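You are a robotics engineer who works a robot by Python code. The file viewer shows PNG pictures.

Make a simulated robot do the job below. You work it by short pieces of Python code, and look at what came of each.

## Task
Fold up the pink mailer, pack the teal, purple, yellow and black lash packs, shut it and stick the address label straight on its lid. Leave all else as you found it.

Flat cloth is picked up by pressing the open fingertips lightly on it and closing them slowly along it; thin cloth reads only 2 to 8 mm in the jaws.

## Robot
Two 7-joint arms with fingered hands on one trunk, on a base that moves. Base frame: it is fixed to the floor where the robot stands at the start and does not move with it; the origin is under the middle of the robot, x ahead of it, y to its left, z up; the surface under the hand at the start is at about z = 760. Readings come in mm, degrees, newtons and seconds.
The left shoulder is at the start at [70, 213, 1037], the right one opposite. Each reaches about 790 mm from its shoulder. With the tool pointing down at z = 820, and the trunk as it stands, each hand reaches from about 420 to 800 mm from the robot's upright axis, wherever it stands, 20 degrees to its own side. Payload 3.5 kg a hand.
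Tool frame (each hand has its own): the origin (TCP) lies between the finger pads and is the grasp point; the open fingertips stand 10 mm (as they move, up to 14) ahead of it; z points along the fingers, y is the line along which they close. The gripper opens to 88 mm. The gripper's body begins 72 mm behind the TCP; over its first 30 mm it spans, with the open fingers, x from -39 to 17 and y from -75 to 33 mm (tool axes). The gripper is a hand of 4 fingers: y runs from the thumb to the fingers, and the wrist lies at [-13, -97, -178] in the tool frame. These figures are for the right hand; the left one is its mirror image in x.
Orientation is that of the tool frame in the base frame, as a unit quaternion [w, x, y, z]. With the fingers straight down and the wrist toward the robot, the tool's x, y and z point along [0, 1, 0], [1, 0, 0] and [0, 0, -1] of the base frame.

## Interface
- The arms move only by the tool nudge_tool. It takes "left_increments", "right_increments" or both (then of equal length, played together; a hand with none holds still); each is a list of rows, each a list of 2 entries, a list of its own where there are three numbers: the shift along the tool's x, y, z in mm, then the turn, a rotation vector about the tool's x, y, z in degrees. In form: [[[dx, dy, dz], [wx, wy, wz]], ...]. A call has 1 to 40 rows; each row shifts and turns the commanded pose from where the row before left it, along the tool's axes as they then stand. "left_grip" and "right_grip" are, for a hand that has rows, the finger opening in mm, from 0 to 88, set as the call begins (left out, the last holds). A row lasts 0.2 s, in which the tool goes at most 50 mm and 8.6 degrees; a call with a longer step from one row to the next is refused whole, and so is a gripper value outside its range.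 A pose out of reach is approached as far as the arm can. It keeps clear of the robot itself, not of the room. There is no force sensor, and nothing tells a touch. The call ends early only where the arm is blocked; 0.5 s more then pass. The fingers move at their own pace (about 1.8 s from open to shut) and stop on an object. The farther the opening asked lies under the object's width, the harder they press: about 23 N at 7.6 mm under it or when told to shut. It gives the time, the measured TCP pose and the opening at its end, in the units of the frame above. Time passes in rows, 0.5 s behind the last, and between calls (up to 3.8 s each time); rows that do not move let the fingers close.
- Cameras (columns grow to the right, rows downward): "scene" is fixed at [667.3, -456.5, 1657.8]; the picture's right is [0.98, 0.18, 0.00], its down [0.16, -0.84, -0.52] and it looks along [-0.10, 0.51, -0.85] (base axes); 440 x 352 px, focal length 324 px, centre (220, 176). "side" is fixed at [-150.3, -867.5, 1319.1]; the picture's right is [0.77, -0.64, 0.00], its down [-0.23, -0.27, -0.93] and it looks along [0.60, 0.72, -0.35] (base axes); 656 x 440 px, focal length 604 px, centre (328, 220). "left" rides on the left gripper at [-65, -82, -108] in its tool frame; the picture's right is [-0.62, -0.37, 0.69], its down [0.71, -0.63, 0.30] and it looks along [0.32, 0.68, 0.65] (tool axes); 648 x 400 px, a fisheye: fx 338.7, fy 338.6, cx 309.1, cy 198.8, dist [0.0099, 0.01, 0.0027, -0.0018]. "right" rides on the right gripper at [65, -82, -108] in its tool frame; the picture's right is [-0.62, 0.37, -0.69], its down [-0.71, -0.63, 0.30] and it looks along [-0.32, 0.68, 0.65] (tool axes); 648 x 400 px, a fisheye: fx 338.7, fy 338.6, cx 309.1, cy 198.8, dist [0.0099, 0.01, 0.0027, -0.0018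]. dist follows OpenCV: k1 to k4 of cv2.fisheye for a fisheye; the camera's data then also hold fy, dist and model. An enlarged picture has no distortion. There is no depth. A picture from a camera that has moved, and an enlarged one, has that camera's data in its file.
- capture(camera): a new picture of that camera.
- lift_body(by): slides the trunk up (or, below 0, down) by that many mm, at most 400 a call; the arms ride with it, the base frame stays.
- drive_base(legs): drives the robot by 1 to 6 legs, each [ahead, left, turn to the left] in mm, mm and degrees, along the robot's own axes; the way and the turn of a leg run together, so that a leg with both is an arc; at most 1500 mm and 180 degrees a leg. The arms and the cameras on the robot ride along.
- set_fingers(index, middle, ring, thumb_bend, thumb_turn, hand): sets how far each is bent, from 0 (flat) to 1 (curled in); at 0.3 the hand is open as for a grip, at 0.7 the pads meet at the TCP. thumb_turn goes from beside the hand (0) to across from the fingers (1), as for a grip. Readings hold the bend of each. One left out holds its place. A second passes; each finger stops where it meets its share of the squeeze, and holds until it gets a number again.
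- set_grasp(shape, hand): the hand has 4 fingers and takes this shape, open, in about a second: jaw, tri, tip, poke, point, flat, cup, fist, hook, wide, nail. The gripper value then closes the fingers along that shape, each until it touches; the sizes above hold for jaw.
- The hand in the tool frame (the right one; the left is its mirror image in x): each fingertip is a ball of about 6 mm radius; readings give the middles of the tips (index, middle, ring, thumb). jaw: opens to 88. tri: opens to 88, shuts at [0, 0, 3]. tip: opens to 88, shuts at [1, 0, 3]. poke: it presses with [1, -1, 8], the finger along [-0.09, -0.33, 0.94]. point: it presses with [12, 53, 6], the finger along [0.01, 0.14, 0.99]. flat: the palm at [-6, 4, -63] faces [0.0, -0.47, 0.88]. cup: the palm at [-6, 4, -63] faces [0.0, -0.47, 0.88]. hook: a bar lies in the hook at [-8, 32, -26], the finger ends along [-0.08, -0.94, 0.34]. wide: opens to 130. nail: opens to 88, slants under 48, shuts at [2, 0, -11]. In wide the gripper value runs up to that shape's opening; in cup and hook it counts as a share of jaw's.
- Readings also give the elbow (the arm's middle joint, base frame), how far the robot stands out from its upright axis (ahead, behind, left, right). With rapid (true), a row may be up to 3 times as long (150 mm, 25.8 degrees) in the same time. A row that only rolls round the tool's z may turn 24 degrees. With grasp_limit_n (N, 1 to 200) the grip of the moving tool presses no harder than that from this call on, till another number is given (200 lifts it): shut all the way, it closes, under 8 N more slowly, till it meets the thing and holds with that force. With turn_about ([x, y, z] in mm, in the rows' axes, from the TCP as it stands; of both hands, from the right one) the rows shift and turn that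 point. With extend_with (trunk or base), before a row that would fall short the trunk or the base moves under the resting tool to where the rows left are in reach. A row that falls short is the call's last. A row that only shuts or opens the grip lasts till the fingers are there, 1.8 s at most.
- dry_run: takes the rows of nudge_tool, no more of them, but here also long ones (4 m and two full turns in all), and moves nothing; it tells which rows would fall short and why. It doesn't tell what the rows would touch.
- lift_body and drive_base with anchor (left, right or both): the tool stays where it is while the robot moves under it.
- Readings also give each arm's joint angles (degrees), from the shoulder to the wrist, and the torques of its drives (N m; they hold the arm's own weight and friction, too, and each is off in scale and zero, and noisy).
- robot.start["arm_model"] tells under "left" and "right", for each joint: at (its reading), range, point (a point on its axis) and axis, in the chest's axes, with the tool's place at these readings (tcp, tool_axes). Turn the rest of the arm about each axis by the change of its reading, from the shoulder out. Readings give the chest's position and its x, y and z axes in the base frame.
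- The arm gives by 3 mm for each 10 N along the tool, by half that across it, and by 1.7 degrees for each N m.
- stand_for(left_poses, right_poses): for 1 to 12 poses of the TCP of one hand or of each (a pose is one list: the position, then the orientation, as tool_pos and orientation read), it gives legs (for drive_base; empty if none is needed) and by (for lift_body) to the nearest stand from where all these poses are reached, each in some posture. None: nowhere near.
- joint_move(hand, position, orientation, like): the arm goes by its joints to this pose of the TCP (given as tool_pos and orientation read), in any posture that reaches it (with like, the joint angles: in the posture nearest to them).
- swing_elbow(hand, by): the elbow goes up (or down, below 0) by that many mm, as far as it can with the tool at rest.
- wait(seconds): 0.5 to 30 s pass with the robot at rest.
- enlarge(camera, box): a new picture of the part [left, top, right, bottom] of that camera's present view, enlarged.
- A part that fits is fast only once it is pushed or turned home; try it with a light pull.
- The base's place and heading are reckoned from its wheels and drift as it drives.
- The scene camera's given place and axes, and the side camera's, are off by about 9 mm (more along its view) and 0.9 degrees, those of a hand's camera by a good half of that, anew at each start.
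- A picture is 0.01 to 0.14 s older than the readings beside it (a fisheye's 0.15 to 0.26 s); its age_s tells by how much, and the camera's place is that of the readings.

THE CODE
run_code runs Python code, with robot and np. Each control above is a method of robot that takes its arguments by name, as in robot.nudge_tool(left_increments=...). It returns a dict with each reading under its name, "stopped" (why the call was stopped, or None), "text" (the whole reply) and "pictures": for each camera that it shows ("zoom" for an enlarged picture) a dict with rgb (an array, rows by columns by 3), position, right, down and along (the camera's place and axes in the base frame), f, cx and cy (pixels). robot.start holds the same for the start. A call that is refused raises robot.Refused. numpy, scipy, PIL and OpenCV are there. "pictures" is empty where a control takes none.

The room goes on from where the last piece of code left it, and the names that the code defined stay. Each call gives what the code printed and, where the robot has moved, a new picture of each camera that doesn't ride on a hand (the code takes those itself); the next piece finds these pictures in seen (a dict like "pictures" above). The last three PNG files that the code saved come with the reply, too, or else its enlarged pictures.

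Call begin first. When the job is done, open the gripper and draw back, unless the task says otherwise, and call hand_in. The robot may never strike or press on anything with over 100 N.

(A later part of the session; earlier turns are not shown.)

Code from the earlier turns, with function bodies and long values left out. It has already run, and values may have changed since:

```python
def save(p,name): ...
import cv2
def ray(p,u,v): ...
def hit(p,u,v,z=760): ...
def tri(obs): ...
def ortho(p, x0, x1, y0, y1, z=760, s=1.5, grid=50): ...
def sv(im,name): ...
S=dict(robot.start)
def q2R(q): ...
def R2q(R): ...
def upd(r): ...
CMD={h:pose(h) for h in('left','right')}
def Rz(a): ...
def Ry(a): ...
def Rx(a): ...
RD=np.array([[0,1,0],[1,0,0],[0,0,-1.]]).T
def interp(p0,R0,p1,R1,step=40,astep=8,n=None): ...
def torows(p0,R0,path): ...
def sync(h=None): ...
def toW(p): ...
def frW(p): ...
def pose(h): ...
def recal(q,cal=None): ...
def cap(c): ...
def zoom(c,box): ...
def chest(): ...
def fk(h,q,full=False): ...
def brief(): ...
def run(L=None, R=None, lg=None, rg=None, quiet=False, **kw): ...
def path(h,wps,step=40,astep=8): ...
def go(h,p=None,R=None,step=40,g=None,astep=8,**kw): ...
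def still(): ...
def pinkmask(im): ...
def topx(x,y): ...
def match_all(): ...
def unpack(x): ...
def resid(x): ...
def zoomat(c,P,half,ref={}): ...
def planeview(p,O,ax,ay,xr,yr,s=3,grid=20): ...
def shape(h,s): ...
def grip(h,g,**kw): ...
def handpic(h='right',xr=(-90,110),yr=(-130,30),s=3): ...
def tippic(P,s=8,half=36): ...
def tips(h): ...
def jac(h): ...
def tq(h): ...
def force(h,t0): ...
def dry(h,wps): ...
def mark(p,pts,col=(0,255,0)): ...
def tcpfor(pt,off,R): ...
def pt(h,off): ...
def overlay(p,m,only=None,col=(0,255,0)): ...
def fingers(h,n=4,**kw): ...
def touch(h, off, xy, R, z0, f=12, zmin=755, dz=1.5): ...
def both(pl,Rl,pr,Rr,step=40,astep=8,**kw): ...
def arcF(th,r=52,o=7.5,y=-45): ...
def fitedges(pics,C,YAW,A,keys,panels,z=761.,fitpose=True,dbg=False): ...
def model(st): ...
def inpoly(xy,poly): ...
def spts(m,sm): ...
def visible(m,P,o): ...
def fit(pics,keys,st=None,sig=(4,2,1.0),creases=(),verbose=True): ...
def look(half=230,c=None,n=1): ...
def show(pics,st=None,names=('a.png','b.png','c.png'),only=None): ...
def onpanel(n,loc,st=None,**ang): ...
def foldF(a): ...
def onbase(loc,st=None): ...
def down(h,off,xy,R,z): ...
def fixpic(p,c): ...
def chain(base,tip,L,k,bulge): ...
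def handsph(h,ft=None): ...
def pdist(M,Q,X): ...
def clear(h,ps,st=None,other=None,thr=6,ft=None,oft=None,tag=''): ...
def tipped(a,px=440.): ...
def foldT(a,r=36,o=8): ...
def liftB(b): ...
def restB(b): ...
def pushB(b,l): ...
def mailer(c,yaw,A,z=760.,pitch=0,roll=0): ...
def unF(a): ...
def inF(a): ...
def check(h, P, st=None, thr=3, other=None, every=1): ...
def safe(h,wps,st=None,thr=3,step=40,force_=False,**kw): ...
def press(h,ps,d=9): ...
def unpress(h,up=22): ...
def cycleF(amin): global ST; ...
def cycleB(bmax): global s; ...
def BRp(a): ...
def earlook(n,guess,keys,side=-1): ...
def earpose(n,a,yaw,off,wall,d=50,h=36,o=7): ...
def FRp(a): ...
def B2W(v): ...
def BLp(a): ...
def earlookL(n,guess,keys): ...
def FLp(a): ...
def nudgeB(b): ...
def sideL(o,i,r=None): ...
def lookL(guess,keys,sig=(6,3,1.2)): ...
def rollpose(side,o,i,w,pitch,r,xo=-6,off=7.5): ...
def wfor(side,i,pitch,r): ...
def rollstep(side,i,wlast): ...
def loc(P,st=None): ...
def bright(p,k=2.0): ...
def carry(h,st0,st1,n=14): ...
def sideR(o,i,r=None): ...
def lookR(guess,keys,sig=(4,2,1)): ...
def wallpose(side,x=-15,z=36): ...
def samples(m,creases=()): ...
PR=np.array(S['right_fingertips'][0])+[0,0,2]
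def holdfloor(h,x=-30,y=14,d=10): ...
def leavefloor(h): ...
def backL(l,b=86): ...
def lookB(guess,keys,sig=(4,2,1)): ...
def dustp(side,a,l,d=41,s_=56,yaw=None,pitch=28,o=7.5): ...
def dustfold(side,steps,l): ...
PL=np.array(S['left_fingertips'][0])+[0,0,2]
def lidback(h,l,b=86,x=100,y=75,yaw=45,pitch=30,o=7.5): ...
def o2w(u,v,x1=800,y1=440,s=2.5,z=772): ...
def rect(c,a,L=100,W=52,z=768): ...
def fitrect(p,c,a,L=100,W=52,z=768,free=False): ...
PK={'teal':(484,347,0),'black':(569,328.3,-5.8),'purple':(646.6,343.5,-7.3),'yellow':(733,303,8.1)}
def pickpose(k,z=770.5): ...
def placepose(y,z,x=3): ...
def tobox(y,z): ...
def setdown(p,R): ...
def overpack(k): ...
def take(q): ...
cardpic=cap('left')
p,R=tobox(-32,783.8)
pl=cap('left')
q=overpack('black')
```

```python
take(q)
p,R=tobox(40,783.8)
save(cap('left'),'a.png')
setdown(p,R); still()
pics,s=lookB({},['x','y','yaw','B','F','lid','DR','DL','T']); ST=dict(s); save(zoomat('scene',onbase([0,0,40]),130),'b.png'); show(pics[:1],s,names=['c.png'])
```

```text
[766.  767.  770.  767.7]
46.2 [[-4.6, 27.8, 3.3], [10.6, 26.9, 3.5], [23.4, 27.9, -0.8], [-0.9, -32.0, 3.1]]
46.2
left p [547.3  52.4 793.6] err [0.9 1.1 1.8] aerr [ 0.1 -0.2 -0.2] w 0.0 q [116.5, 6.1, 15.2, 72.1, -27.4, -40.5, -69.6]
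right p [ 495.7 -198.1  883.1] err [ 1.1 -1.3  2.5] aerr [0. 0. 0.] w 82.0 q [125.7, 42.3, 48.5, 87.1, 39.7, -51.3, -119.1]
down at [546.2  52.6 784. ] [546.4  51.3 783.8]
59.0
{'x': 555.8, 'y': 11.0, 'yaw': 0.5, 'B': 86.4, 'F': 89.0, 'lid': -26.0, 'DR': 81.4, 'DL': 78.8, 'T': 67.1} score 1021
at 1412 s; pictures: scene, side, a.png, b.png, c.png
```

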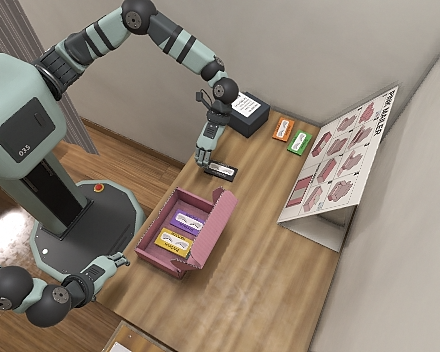

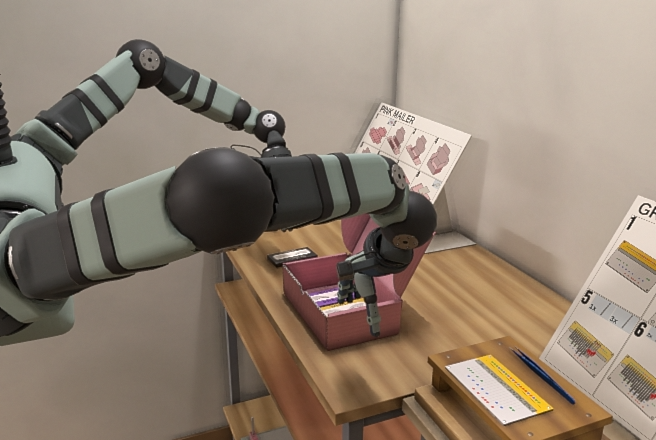

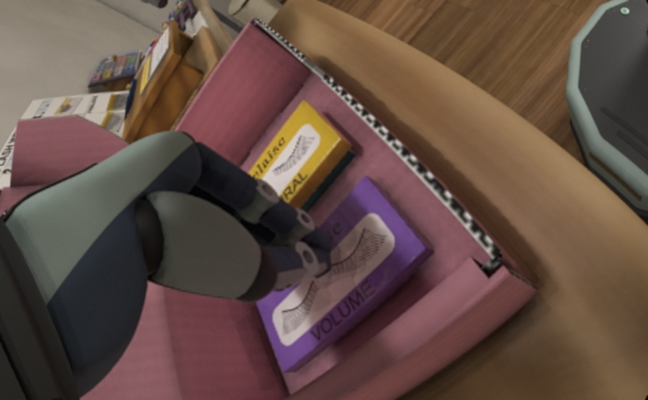

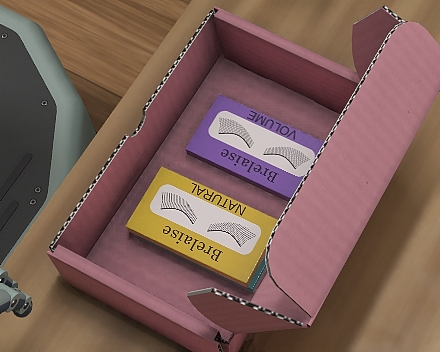

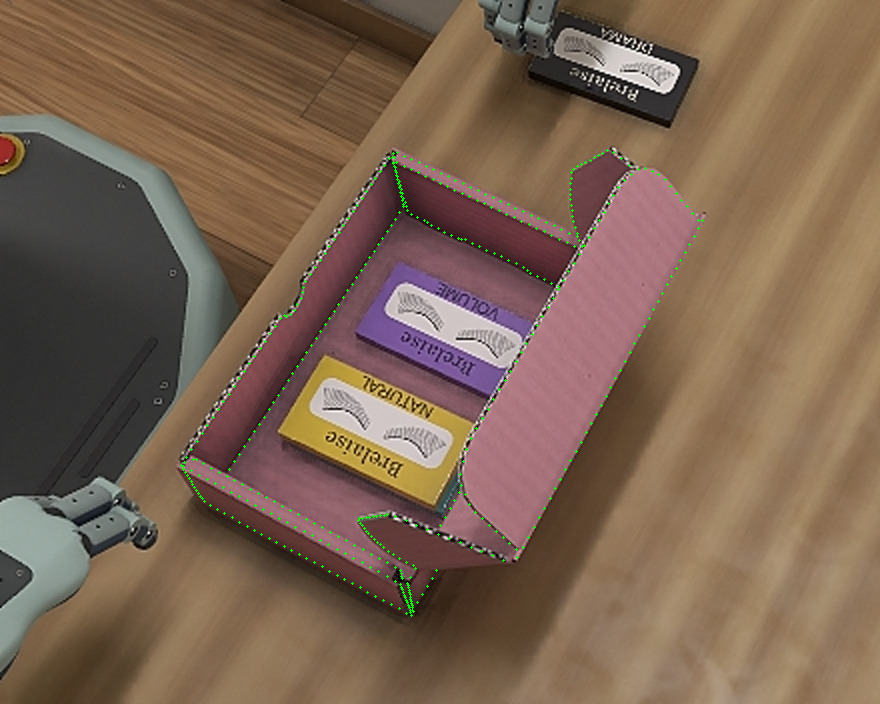

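```python
go('left',[500,300,880],step=20,quiet=True); still()
p1=zoomat('scene',[550,240,770],100)
im=ortho(p1,460,640,170,320,z=768,s=4); sv(im,'a.png'); save(zoomat('side',[550,240,770],70),'b.png'); save(cap('left'),'c.png')
```

```text
at 1417 s; pictures: scene, side, a.png, b.png, c.png
```

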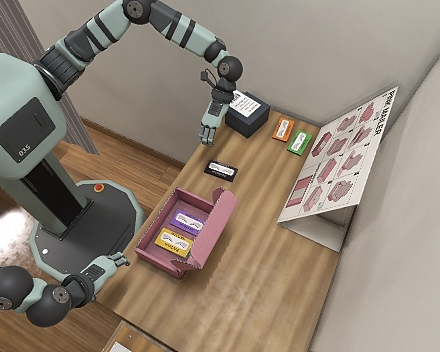

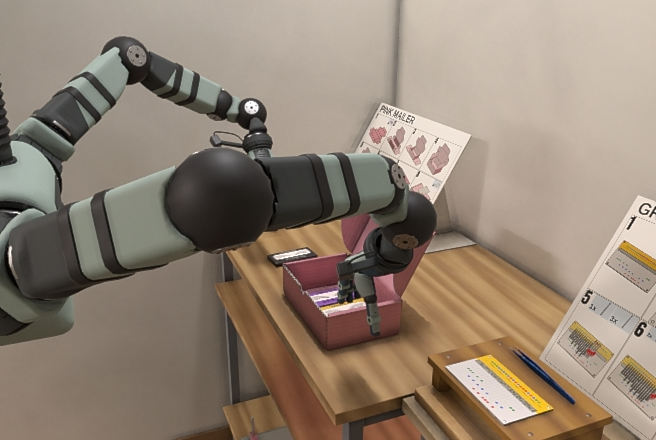

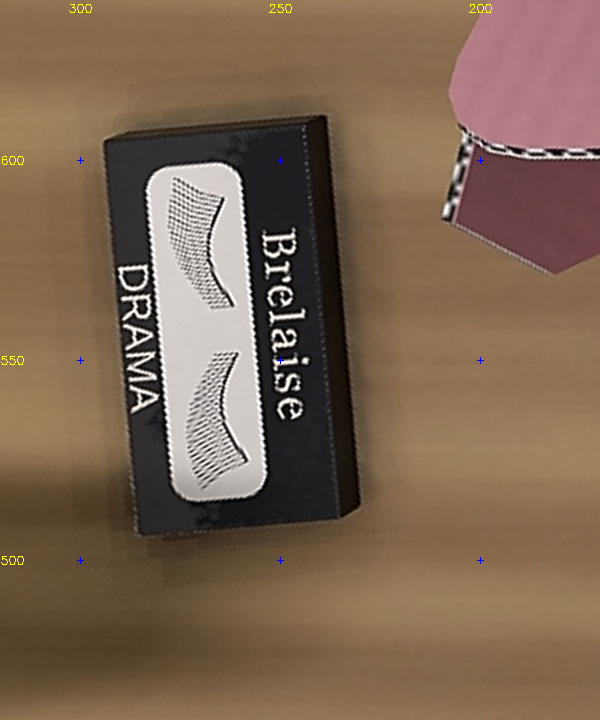

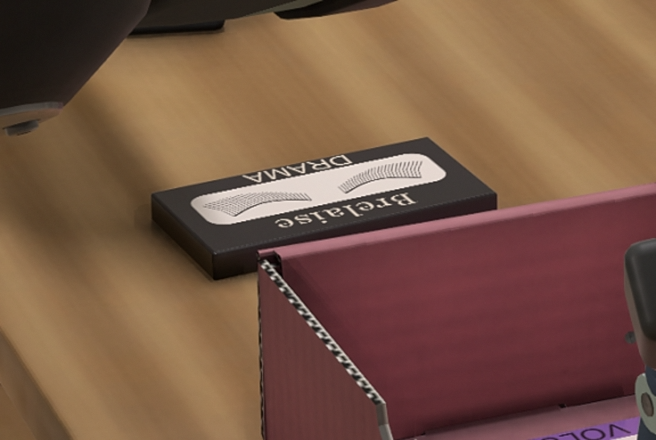

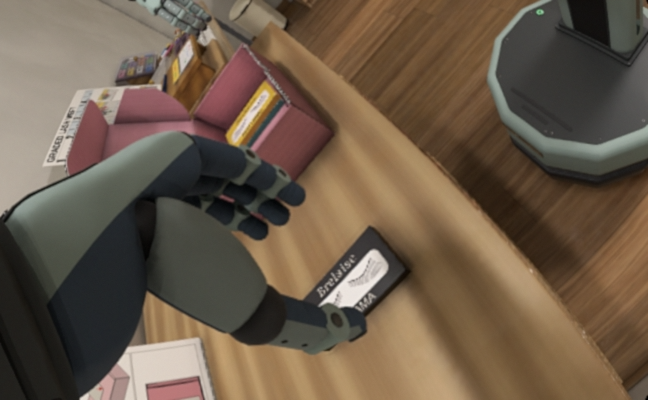

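```python
PK['black']=np.array([557.6,264.6,-85.1]); OFF=-7
q=overpack('black'); t0=tq('left')
for z in(772,770,768.5):
    go('left',np.r_[q[0][:2],z],step=4,quiet=True); print(z,pose('left')[0],force('left',t0))
grip('left',44,grasp_limit_n=7); upd(robot.wait(seconds=1.0)); print(S['left_grip_width'],S['left_fingertips'])
zg=pose('left')[0][2]; print(zg)
go('left',q[0]+[0,0,10],q[1],step=4,quiet=True)
for i in range(3): upd(robot.wait(seconds=2)); print(S['left_grip_width'],S['left_fingertips'])
save(cap('left'),'a.png'); save(zoomat('side',q[0],50),'b.png'); save(zoomat('scene',q[0],80),'c.png')
```

```text
[0.7 0.7 9.8]
772 [550.1 263.9 772.3] [ 0.8  0.5 -1. ]
770 [550.4 262.9 770. ] [-1.6  0.7  2. ]
768.5 [549.9 262.9 769.9] [ 1.8 -0.7  4.7]
47.5 [[-5.7, 28.5, 4.3], [9.2, 30.4, 1.9], [23.0, 29.1, -0.2], [-0.2, -31.0, 3.3]]
770.4
47.5 [[-5.7, 28.5, 4.3], [9.2, 30.4, 1.9], [23.0, 29.1, -0.2], [-0.2, -31.0, 3.3]]
47.5 [[-5.7, 28.5, 4.3], [9.2, 30.4, 1.9], [23.0, 29.1, -0.2], [-0.2, -31.0, 3.3]]
47.4 [[-5.7, 28.5, 4.3], [9.2, 30.4, 1.9], [23.0, 29.1, -0.2], [0.8, -30.4, 3.1]]
at 1437 s; pictures: scene, side, a.png, b.png, c.png
```

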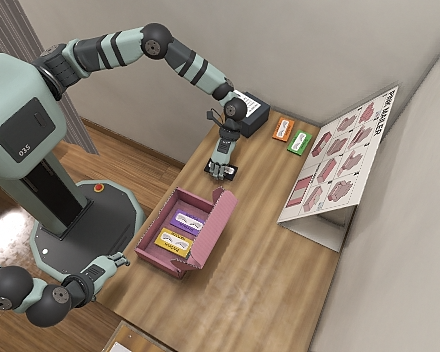

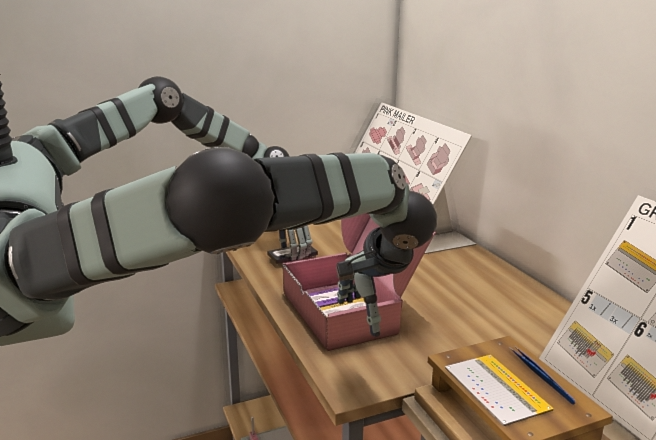

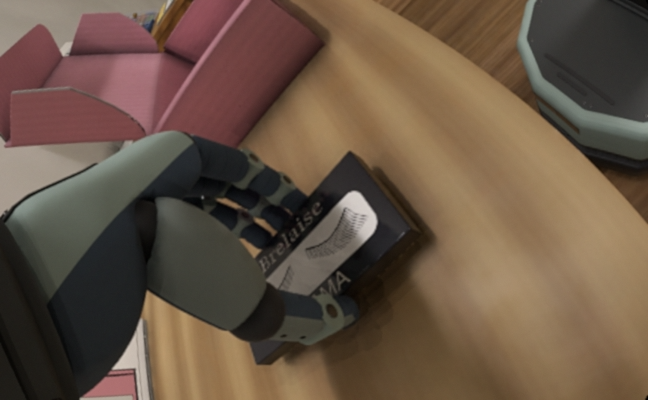

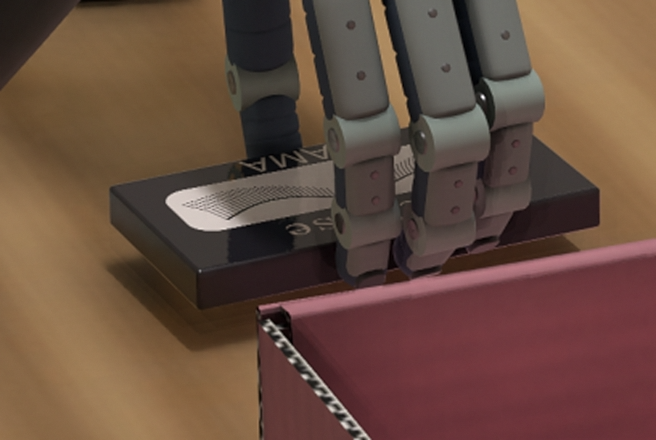

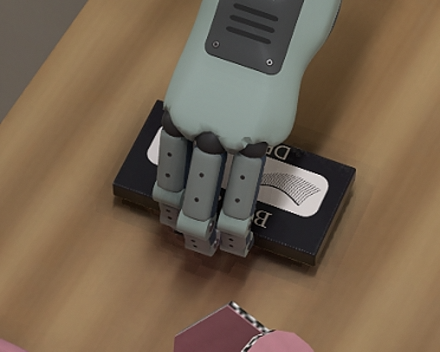

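```python
p,R=placepose(40,783.6,x=1); p0=CMD['left'][0]
safe('left',[(np.array([535,200,792.]),R,10),(np.array([522,190,850.]),R,10),(np.array([520,p[1]+25,850.]),R,12),(np.r_[p[0]-4,p[1],845],R,8)],thr=0)
print(S['left_grip_width']); assert S['left_grip_width']>45.5
safe('left',[(p+[0,0,30],R,10),(p+[0,0,8],R,8)],thr=0); still(); brief()
save(cap('left'),'a.png'); save(zoomat('scene',onbase([0,0,40]),130),'b.png')
```

```text
48.8
left p [549.4  50.7 790.6] err [-0.1 -0.2 -1. ] aerr [ 0.2 -0.1 -0. ] w 49.0 q [115.5, 5.8, 15.7, 71.2, -27.0, -40.4, -69.6]
right p [ 494.2 -196.8  880.8] err [-0.4  0.   0.2] aerr [0. 0. 0.] w 82.0 q [125.5, 42.3, 48.5, 87.1, 39.6, -51.1, -119.1]
at 1449 s; pictures: scene, side, a.png, b.png
```

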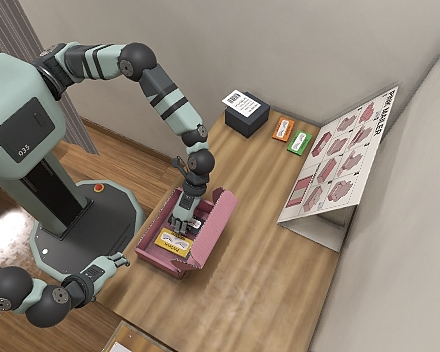

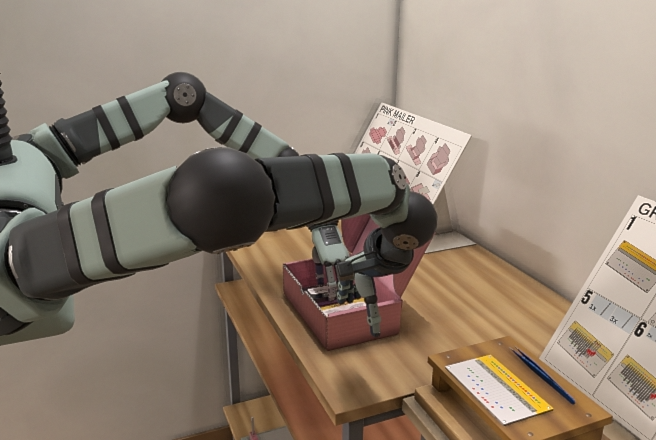

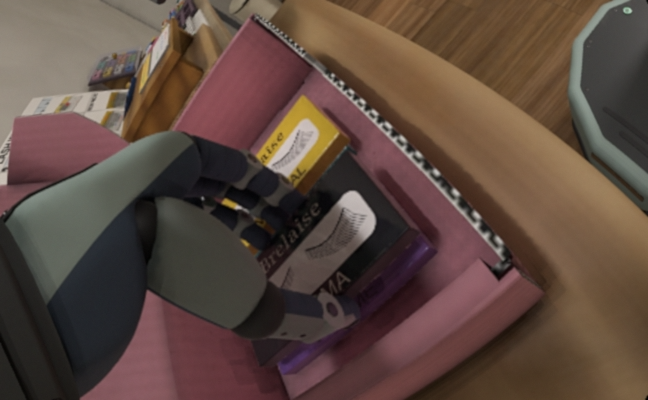

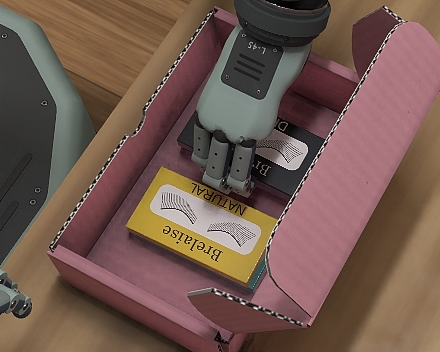

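```python
setdown(p+[0.5,1,0],R); still()
pics,s=lookB({},['x','y','yaw','B','F','lid','DR','DL','T']); ST=dict(s); p1=zoomat('scene',onbase([0,0,40]),130); save(p1,'a.png')
im=ortho(p1,470,650,-110,130,z=781,s=3.5,grid=0)
for P in [onbase([a,b,21]) for a in(-65,65) for b in(-100,100)]: cv2.drawMarker(im,(int(round((130-P[1])*3.5)),int(round((650-P[0])*3.5))),(0,255,0),cv2.MARKER_CROSS,12,1)
sv(im,'b.png'); save(pics[2],'c.png')
```

```text
down at [549.8  50.9 784.2] [550.   51.9 783.6]
62.4
{'x': 555.7, 'y': 10.8, 'yaw': 0.5, 'B': 86.4, 'F': 89.3, 'lid': -26.0, 'DR': 81.8, 'DL': 78.6, 'T': 66.7} score 1010
at 1461 s; pictures: scene, side, a.png, b.png, c.png
```

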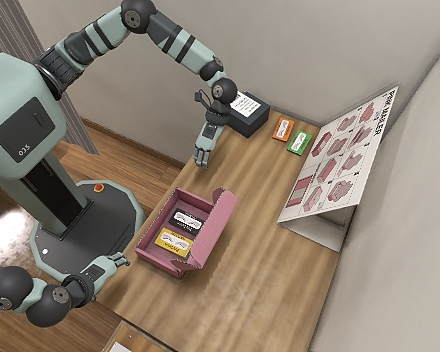

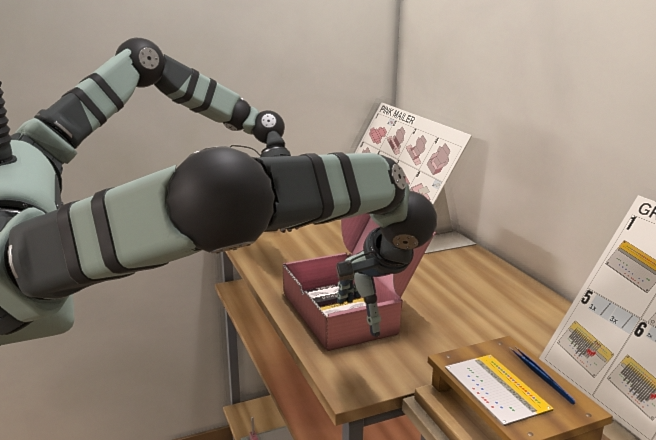

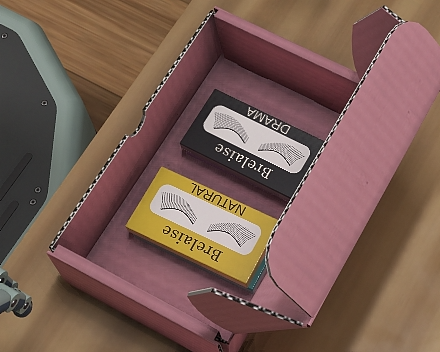

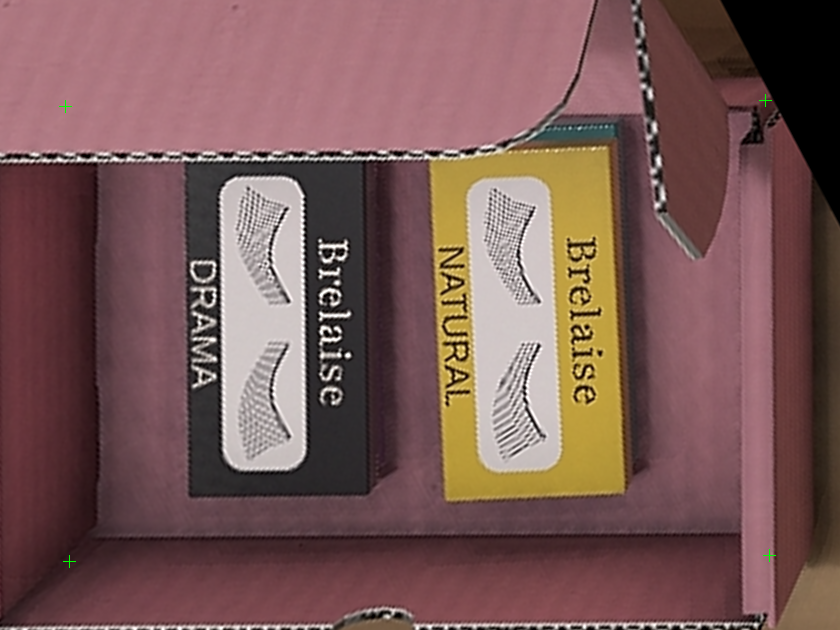

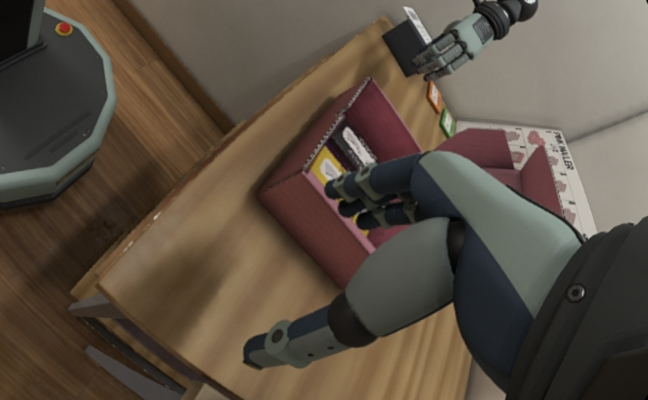

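```python
safe('left',[(np.array([540,235,865.]),None,20)]); shape('left','point'); shape('right','point'); upd(robot.wait(seconds=2))
fingers('left',thumb_turn=1,thumb_bend=1,n=1); fingers('right',thumb_turn=1,thumb_bend=1,n=1); upd(robot.wait(seconds=1.5))
print(S['left_fingertips'],S['right_fingertips'],PL,PR)
def Rt(l): return Rz(np.interp(l,[-26,60],[55,45])+ST['yaw'])@Ry(-np.interp(l,[-26,20,65],[5,15,38]))@RD
def tuckp(l,T,d,st=None,o=7.5):
    st=dict(st or ST,lid=l,T=T); R=Rt(l)
    return (tcpfor(onpanel('T',[d,0,-o],st),PR,R),R),st
sched=[(-26,66,41),(-20,78,40),(0,84,38),(20,85,36),(45,88,34),(62,97,32),(70,97,31),(78,94,31)]
for l,T,d in sched:
    q,st=tuckp(l,T,d); clear('right',q,st,tag=str((l,T,(q[0]+q[1]@PR).round(),loc(onpanel('T',[57,0,0],st)).round(1))))
dry('right',[(np.array([540,-120,1000.]),Rt(-26))]+[tuckp(*a)[0] for a in sched])
def backp(h=47,yaw=82,o=7.5,y=0,st=None,pitch=0):
    R=Rz(-yaw+ST['yaw'])@Ry(-pitch)@RD
    return tcpfor(onpanel('B',[h,y,-o],st or ST),PL,R),R
for yaw in(75,82,90):
    q=backp(yaw=yaw); print(q[0],q[0]+q[1]@PL); clear('left',q,dict(ST,lid=20),other=tuckp(20,85,36)[0]); dry('left',[(q[0]+[10,150,30],q[1]),(q[0]+[10,0,0],q[1]),q])
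```

```text
left [0.29, 1.0, 1.0, 1.0, 0.9] [[-10.9, 51.8, -0.5], [7.2, -5.6, -47.7], [21.6, -7.6, -52.8], [-12.7, 29.5, -26.6]]
right [0.29, 1.0, 1.0, 1.0, 0.93] [[12.4, 52.7, 0.3], [-8.5, -6.0, -48.4], [-21.4, -8.0, -53.3], [9.7, 30.8, -28.2]]
[[-10.9, 51.8, -0.5], [7.2, -5.6, -47.7], [21.6, -7.6, -52.8], [-11.9, 30.1, -27.9]] [[12.4, 52.7, 0.3], [-8.5, -6.0, -48.4], [-21.4, -8.0, -53.3], [9.7, 30.8, -28.2]] [-11.   52.1   2.4] [11.8 53.1  1.7]
(-26, 66, array([672.,  12., 973.]), array([100.4,  -0. , 221.4])) right T:idx2 -1
(-20, 78, array([650.,  12., 971.]), array([ 75.8,   0. , 214.8])) right T:idx2 -1
(0, 84, array([598.,  11., 966.]), array([ 22.4,   0. , 201.6])) right T:idx2 -1
(20, 85, array([553.,  11., 947.]), array([-21.8,   0. , 175.9])) right T:idx2 -1
(45, 88, array([510.,  10., 904.]), array([-58.9,   0. , 124. ])) right T:idx2 -0
(62, 97, array([496.,  10., 865.]), array([-63.1,   0. ,  79.1])) right T:idx2 0
(70, 97, array([492.,  10., 847.]), array([-64. ,   0. ,  60.4])) right T:idx2 0
(78, 94, array([488.,  10., 829.]), array([-65.2,   0. ,  42.2])) right F:idx2 4 | T:idx2 0
every row is in reach
right fingertips at the last pose, as now bent (base frame): [[429.0, -111.0, 831.0], [372.0, -164.0, 833.0], [374.0, -178.0, 835.0], [399.0, -129.0, 840.0]]
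[629.3  64.6 808.8] [632.6  11.5 806.4]
 left B:idx2 -0,idx1 1,th1 3 | lid:th0 -10,ring -9,th2 -7 | T:ring 3 | DL:ring -9,cam -5,palm 1
every row is in reach
left fingertips at the last pose, as now bent (base frame): [[568.0, -152.0, 809.0], [588.0, -94.0, 857.0], [601.0, -92.0, 862.0], [568.0, -130.0, 837.0]]
[635.8  64.7 808.8] [632.6  11.5 806.4]
 left B:idx2 0,idx1 0,th1 1 | lid:th0 -10,th1 -8,th2 -7 | DL:ring 3,cam 3
every row is in reach
left fingertips at the last pose, as now bent (base frame): [[568.0, -152.0, 809.0], [595.0, -97.0, 857.0], [608.0, -97.0, 862.0], [570.0, -130.0, 837.0]]
[643.1  63.7 808.8] [632.6  11.5 806.4]
 left B:idx1 -0,idx2 0,th1 0 | lid:th1 -4,th2 -3,th0 -2
left hand would fall short: row 1, 2, 3 (row 1: the arm is stretched; short by 22.0 mm and 0.0 degrees; no clear posture reaches the last pose from here; it does with the base 100.0 mm ahead and 0.0 to the left; it does with the tool turned by [14.0, -26.0, 0.0] degrees about the base axes; with extend_with the robot looks for a place from which the rows are in reach)
left fingertips at the last pose, as now bent (base frame): [[568.0, -152.0, 809.0], [603.0, -101.0, 857.0], [616.0, -103.0, 862.0], [573.0, -130.0, 837.0]]
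at 1473 s; pictures: scene, side
```

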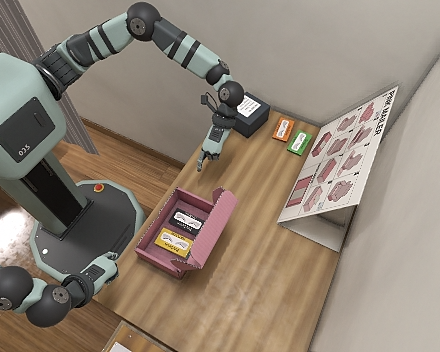

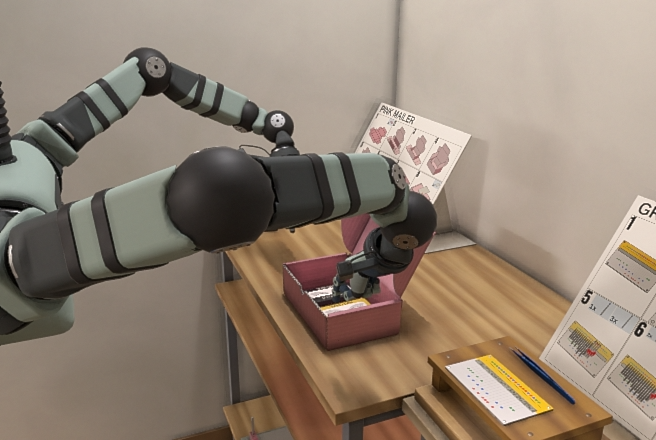

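```python
fingers('left',thumb_turn=1,thumb_bend=0.42,n=2); upd(robot.wait(seconds=1)); ft=np.array(S['left_fingertips']); print(ft)
PL=ft[0]+[0,0,2]; yb=90-np.degrees(np.arctan2(ft[3,0]-ft[0,0],ft[0,1]-ft[3,1])); print(yb)
for h_,y_ in((45,-15),(45,15)):
    q=backp(h=h_,yaw=yb,y=y_); print(q[0],q[0]+q[1]@PL,q[0]+q[1]@ft[3])
    for l in(20,35): clear('left',q,dict(ST,lid=l),other=tuckp(l,85,36)[0],tag=str(l))
    dry('left',[(q[0]+[0,190,30],q[1]),(q[0]+[10,120,0],q[1]),(q[0]+[10,0,0],q[1]),q])
print(chest())
```

```text
left [0.29, 1.0, 1.0, 0.47, 0.99] [[-10.9, 51.8, -0.5], [7.2, -5.6, -47.7], [21.6, -7.6, -52.8], [-3.3, -17.0, 2.6]]
[[-10.9  51.8  -0.5]
 [  7.2  -5.6 -47.7]
 [ 21.6  -7.6 -52.8]
 [  0.4 -36.1   1.4]]
82.6745093834378
[636.3  49.3 805.9] [632.6  -3.5 804.4] [631.8  85.1 804.5]
20 left B:th1 -7,th2 -6,idx2 -0 | lid:th0 -6,th1 -6,th2 -4 | DL:cam -11,ring 1
35 left B:th1 -7,th2 -6,idx2 -0 | lid:th1 -5,th2 -4,cam -1 | DL:cam -5
every row is in reach
left fingertips at the last pose, as now bent (base frame): [[564.0, -166.0, 806.0], [591.0, -112.0, 854.0], [605.0, -112.0, 859.0], [588.0, -81.0, 804.0]]
[636.1  79.3 805.9] [632.3  26.5 804.4] [631.6 115.1 804.5]
20 left B:th1 -6,th2 -5,idx2 0 | BL:th1 -6,th2 -5 | lid:th0 -4,th1 -0,idx1 1 | DL:th0 -4,th1 -0,th2 4 | OL:th1 -4,th2 -3 | SL:th1 0,th2 1 | IL:th1 1,th2 2
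35 left B:th1 -6,th2 -5,idx2 0 | BL:th1 -6,th2 -5 | lid:th0 0,th1 1,idx1 1 | DL:th0 0,th1 1,th2 4 | OL:th1 -4,th2 -3 | SL:th1 0,th2 1 | IL:th1 1,th2 2
left hand would fall short: row 1 (row 1: the arm is stretched; short by 3.0 mm and 0.0 degrees; another posture of the arm reaches the last pose; with extend_with the robot looks for a place from which the rows are in reach)
left fingertips at the last pose, as now bent (base frame): [[572.0, -138.0, 806.0], [600.0, -83.0, 854.0], [613.0, -83.0, 859.0], [597.0, -52.0, 804.0]]
(array([  -9.5,    1.9, 1032.6]), array([[ 1.,  0.,  0.],
       [-0.,  1.,  0.],
       [-0.,  0.,  1.]]))
at 1477 s; pictures: scene, side
```

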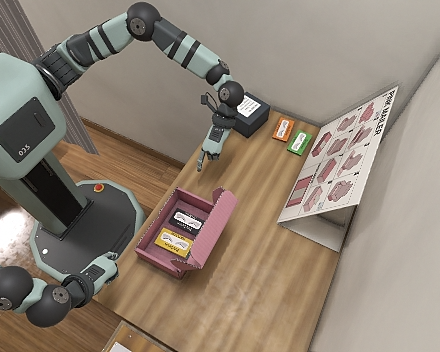

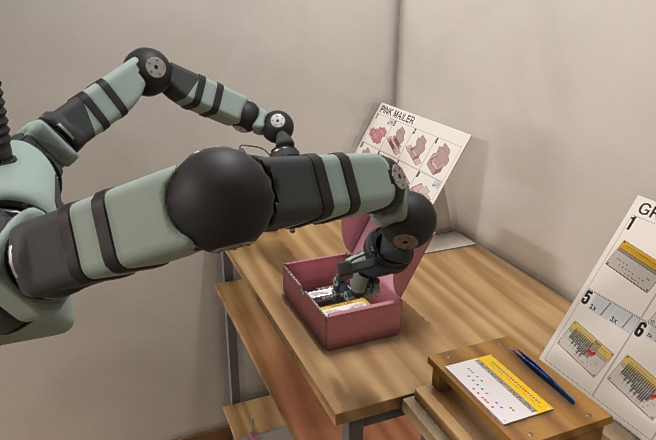

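```python
fingers('left',thumb_turn=1,thumb_bend=0.22,n=2); upd(robot.wait(seconds=1)); ft=np.array(S['left_fingertips']); print(ft)
for yb,y_ in((80,18),(83,15)):
    q=backp(h=46,yaw=yb,y=y_); print(q[0],q[0]+q[1]@PL,q[0]+q[1]@ft[3])
    for l in(20,35,60): clear('left',q,dict(ST,lid=l),other=tuckp(l,85,36)[0],tag=str(l))
    dry('left',[(q[0]+[-10,170,10],q[1]),(q[0]+[7,120,0],q[1]),(q[0]+[7,0,0],q[1]),q])
q,st=tuckp(-26,66,42,o=22)
safe('right',[(np.array([500,-190,990.]),None,25),(np.array([570,-70,1015.]),q[1],25),(q[0]+[0,0,20],q[1],20),(q[0],q[1],8)]); still(); brief()
# left hand watches the left flap
safe('left',[(np.array([545,250,850.]),Rz(-75)@Ry(-10)@RD,20)])
pics,s=lookB({},['x','y','yaw','B','lid','DR','DL','T']); show([pics[0],pics[2],pics[3]],s)
```

```text
left [0.29, 1.0, 1.0, 0.26, 0.97] [[-10.9, 51.8, -0.5], [7.2, -5.6, -47.7], [21.6, -7.6, -52.8], [0.3, -56.4, -1.3]]
[[-10.9  51.8  -0.5]
 [  7.2  -5.6 -47.7]
 [ 21.6  -7.6 -52.8]
 [  0.3 -56.4  -1.3]]
[633.7  82.4 806.9] [632.4  29.5 805.4] [623.7 137.9 808.2]
20 left B:idx2 0,idx1 1,th1 3 | BL:th1 4,th2 6 | lid:th0 -3,idx1 1,th1 1 | DL:th0 -3,th1 1 | OL:th1 1,th2 3 | SL:th1 2,th2 4
35 left B:idx2 0,idx1 1,th1 3 | BL:th1 4,th2 6 | lid:idx1 1,idx2 2,th0 2 | DL:th0 2,th1 6 | OL:th1 1,th2 3 | SL:th1 2,th2 4
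60 left B:idx2 0,idx1 1,th1 3 | BL:th1 4,th2 6 | lid:idx1 1,idx2 2 | OL:th1 1,th2 3 | SL:th1 2,th2 4
every row is in reach
left fingertips at the last pose, as now bent (base frame): [[573.0, -135.0, 807.0], [598.0, -79.0, 855.0], [611.0, -78.0, 860.0], [596.0, -29.0, 808.0]]
[636.4  79.3 806.9] [632.4  26.5 805.4] [629.4 135.2 808.2]
20 left B:idx2 0,idx1 0,th1 2 | BL:th1 3,th2 4 | lid:th0 -1,idx1 1,idx2 1 | DL:th0 -1,th1 3 | OL:th1 2,th2 3 | SL:th1 4,th2 6
35 left B:idx2 0,idx1 0,th1 2 | BL:th1 3,th2 4 | lid:idx1 1,idx2 1,th0 4 | DL:th0 4 | OL:th1 2,th2 3 | SL:th1 4,th2 6
60 left B:idx2 0,idx1 0,th1 2 | BL:th1 3,th2 4 | lid:idx1 1,idx2 1 | OL:th1 2,th2 3 | SL:th1 4,th2 6
every row is in reach
left fingertips at the last pose, as now bent (base frame): [[572.0, -138.0, 807.0], [600.0, -83.0, 855.0], [613.0, -83.0, 860.0], [601.0, -33.0, 808.0]]
left p [538.9 235.7 864. ] err [-1.1  0.7 -1. ] aerr [ 0.1 -0.1 -0. ] w 93.9 q [126.8, 25.0, 4.4, 71.6, -34.8, -59.0, -76.5]
right p [661.6 -38.1 980.1] err [-0.8  0.3  0.6] aerr [ 0.1 -0.   0.1] w 20.5 q [115.5, 5.2, 58.5, 36.3, 39.1, -48.2, -83.1]
{'x': 556.1, 'y': 11.0, 'yaw': 0.4, 'B': 86.4, 'lid': -26.0, 'DR': 81.9, 'DL': 79.3, 'T': 67.5} score 1344
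at 1487 s; pictures: scene, side, a.png, b.png, c.png
```

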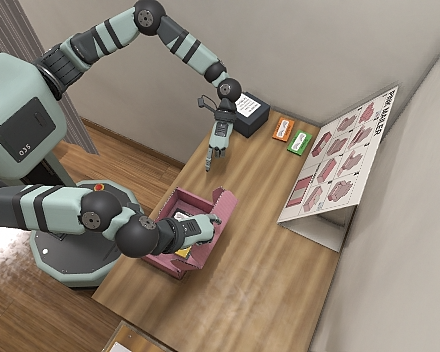

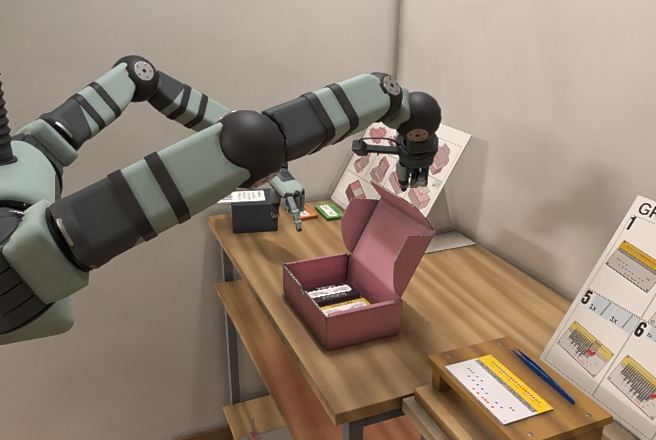

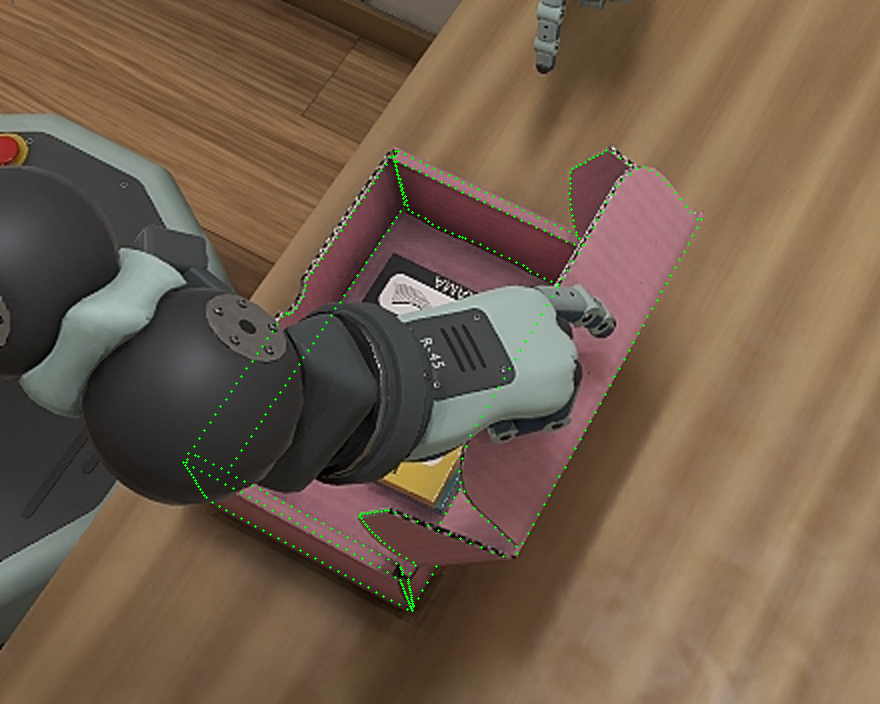

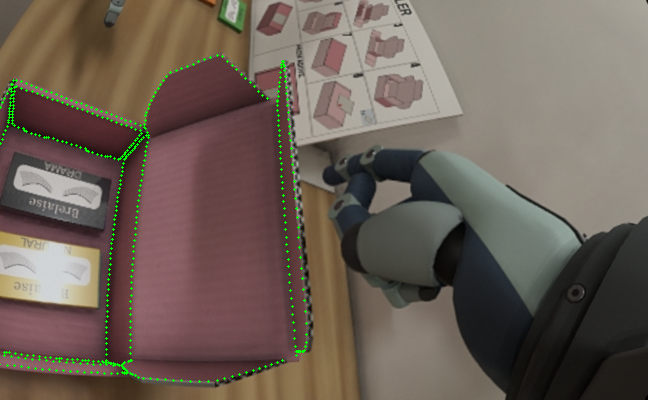

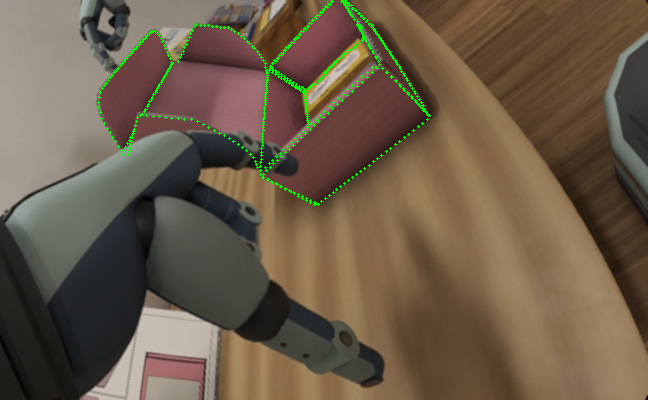

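```python
ST=dict(s)
def ballT(st):
    M=model(st)['T'][0]; return (pt('right',PR)-M[:3,3])@M[:3,:3]
def lookC(guess,keys=('x','y','yaw','B','lid','T','DL','DR'),sig=(4,2,1)):
    pics=[zoomat('scene',onbase([10,0,80]),170),zoomat('side',onbase([10,0,95]),135),cap('right'),cap('left')]
    return pics,fit(pics,list(keys),dict(ST,**guess),sig=sig)
CUR=dict(l=-26,T=67,d=42,o=22)
def tuckstep(l,T,d,o=7.5,n=None):
    global ST
    a=np.array([CUR['l'],CUR['T'],CUR['d'],CUR['o']]); b=np.array([l,T,d,o]); 
    n=n or max(2,int(np.ceil(np.linalg.norm(tuckp(l,T,d,o=o)[0][0]-CMD['right'][0])/4)))
    P=[]
    for t in np.linspace(0,1,n+1)[1:]:
        c=a+(b-a)*t; P.append(tuckp(c[0],c[1],c[2],o=c[3])[0])
    d0=CMD['right'][0]-tuckp(a[0],a[1],a[2],o=a[3])[0][0]
    P=[(p+d0*(1-(i+1)/n),R) for i,(p,R) in enumerate(P)]
    run(R=P,quiet=True); still(); CUR.update(l=l,T=T,d=d,o=o)
    pics,s=lookC({'lid':l,'T':T}); ST=dict(s); bt=ballT(s)
    print('   cmd',l,T,d,'ball',bt.round(1),'tip',loc(onpanel('T',[57,0,0],s)).round(1))
    return pics,s,bt
pics,s,bt=tuckstep(-26,67,42)
pics,s,bt=tuckstep(-22,76,41)
pics,s,bt=tuckstep(-12,82,bt[0]-0.7)
pics,s,bt=tuckstep(0,84,bt[0]-0.7)
show([pics[1],pics[2],pics[3]],s)
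```

```text
{'x': 556.1, 'y': 11.2, 'yaw': 0.6, 'B': 86.4, 'lid': -25.9, 'T': 68.0, 'DL': 79.0, 'DR': 82.1} score 1475
   cmd -26 67 42 ball [42.3 -0.1 -8.9] tip [ 98.4   0.  220.3]
{'x': 556.0, 'y': 11.0, 'yaw': 0.5, 'B': 86.1, 'lid': -20.4, 'T': 73.1, 'DL': 79.4, 'DR': 82.3} score 1516
   cmd -22 76 41 ball [39.3  0.5 -8.3] tip [ 81.    0.  218.5]
{'x': 555.5, 'y': 11.2, 'yaw': 0.4, 'B': 86.1, 'lid': -12.0, 'T': 77.7, 'DL': 79.3, 'DR': 82.1} score 1588
   cmd -12 82 38.55096957294807 ball [39.7 -0.4 -4.5] tip [ 55.9   0.  214.4]
{'x': 555.9, 'y': 11.2, 'yaw': 0.4, 'B': 86.1, 'lid': 0.6, 'T': 79.8, 'DL': 79.5, 'DR': 81.8} score 1470
   cmd 0 84 38.99082790392947 ball [39.1  0.3 -6. ] tip [ 22.8   0.  205.4]
at 1496 s; pictures: scene, side, a.png, b.png, c.png
```

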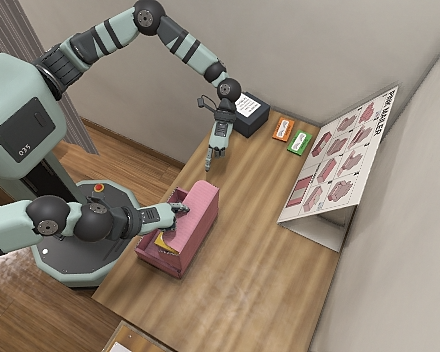

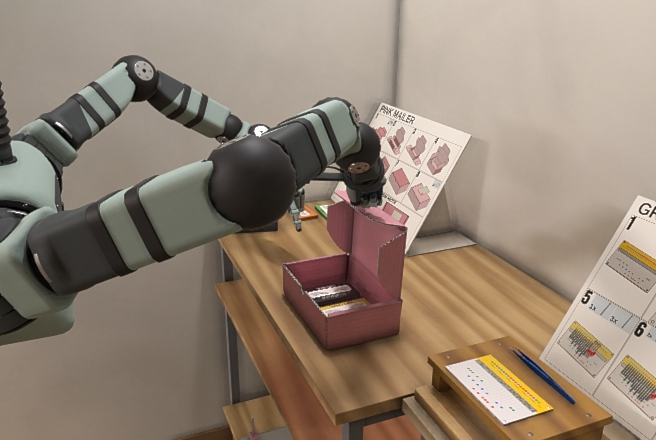

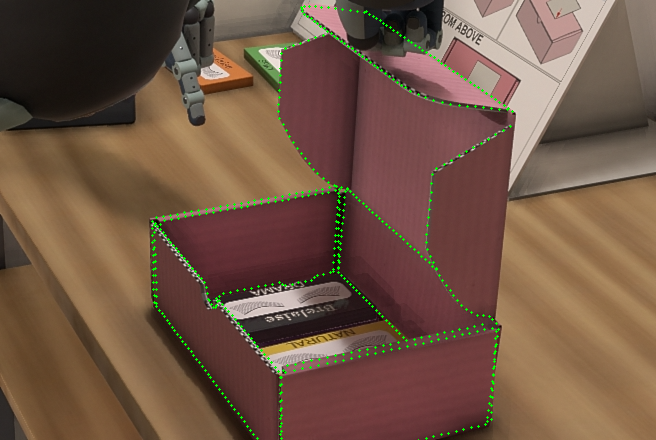

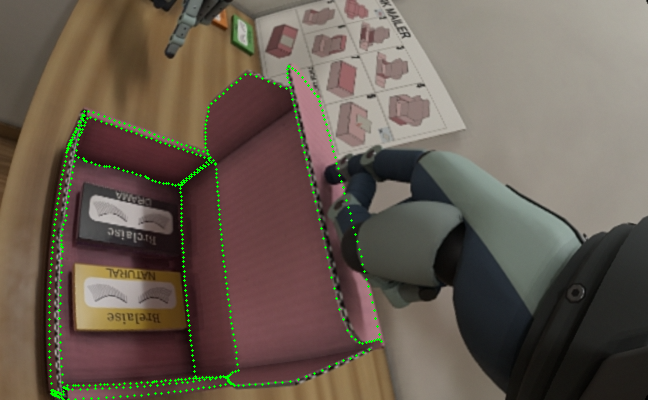

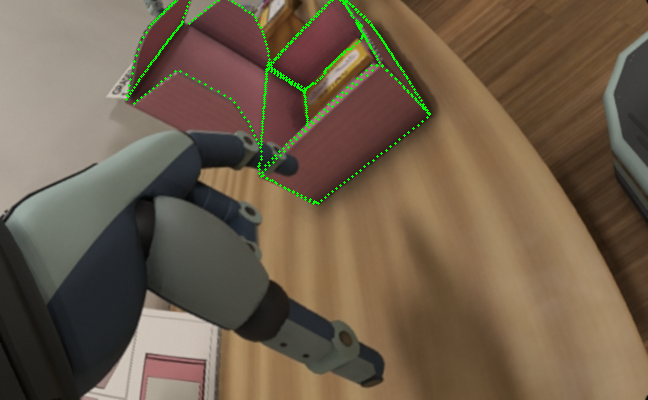

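```python
for l in(10,18,26,34):
    pics,s,bt=tuckstep(l,85,bt[0]-0.6,o=7)
    if abs(s['lid']-l)>5 or min(s['DL'],s['DR'])<74 or abs(s['x']-556)>4: print('check'); break
show([pics[1],pics[2]],s); save(zoomat('left',onbase([45,100,70]),60),'c.png')
```

```text
{'x': 556.1, 'y': 11.4, 'yaw': 0.4, 'B': 86.1, 'lid': 10.8, 'T': 81.2, 'DL': 79.8, 'DR': 81.5} score 1368
   cmd 10 85 38.47433569125051 ball [38.6  0.1 -5.6] tip [ -1.6   0.  193.3]
{'x': 555.9, 'y': 11.1, 'yaw': 0.5, 'B': 86.1, 'lid': 18.4, 'T': 80.2, 'DL': 79.8, 'DR': 80.9} score 1283
   cmd 18 85 38.02930146397891 ball [38.4 -0.8 -4.2] tip [-18.4   0.  183.5]
{'x': 555.1, 'y': 11.2, 'yaw': 0.6, 'B': 86.1, 'lid': 26.1, 'T': 79.7, 'DL': 79.7, 'DR': 81.3} score 1208
   cmd 26 85 37.75327816273553 ball [37.7  0.  -4.2] tip [-33.8   0.  171. ]
{'x': 555.7, 'y': 11.2, 'yaw': 0.5, 'B': 86.1, 'lid': 29.4, 'T': 85.3, 'DL': 82.0, 'DR': 81.1} score 1157
   cmd 34 85 37.05879379769369 ball [48.  -0.7 -4. ] tip [-38.    0.  159.5]
at 1505 s; pictures: scene, side, a.png, b.png, c.png
```

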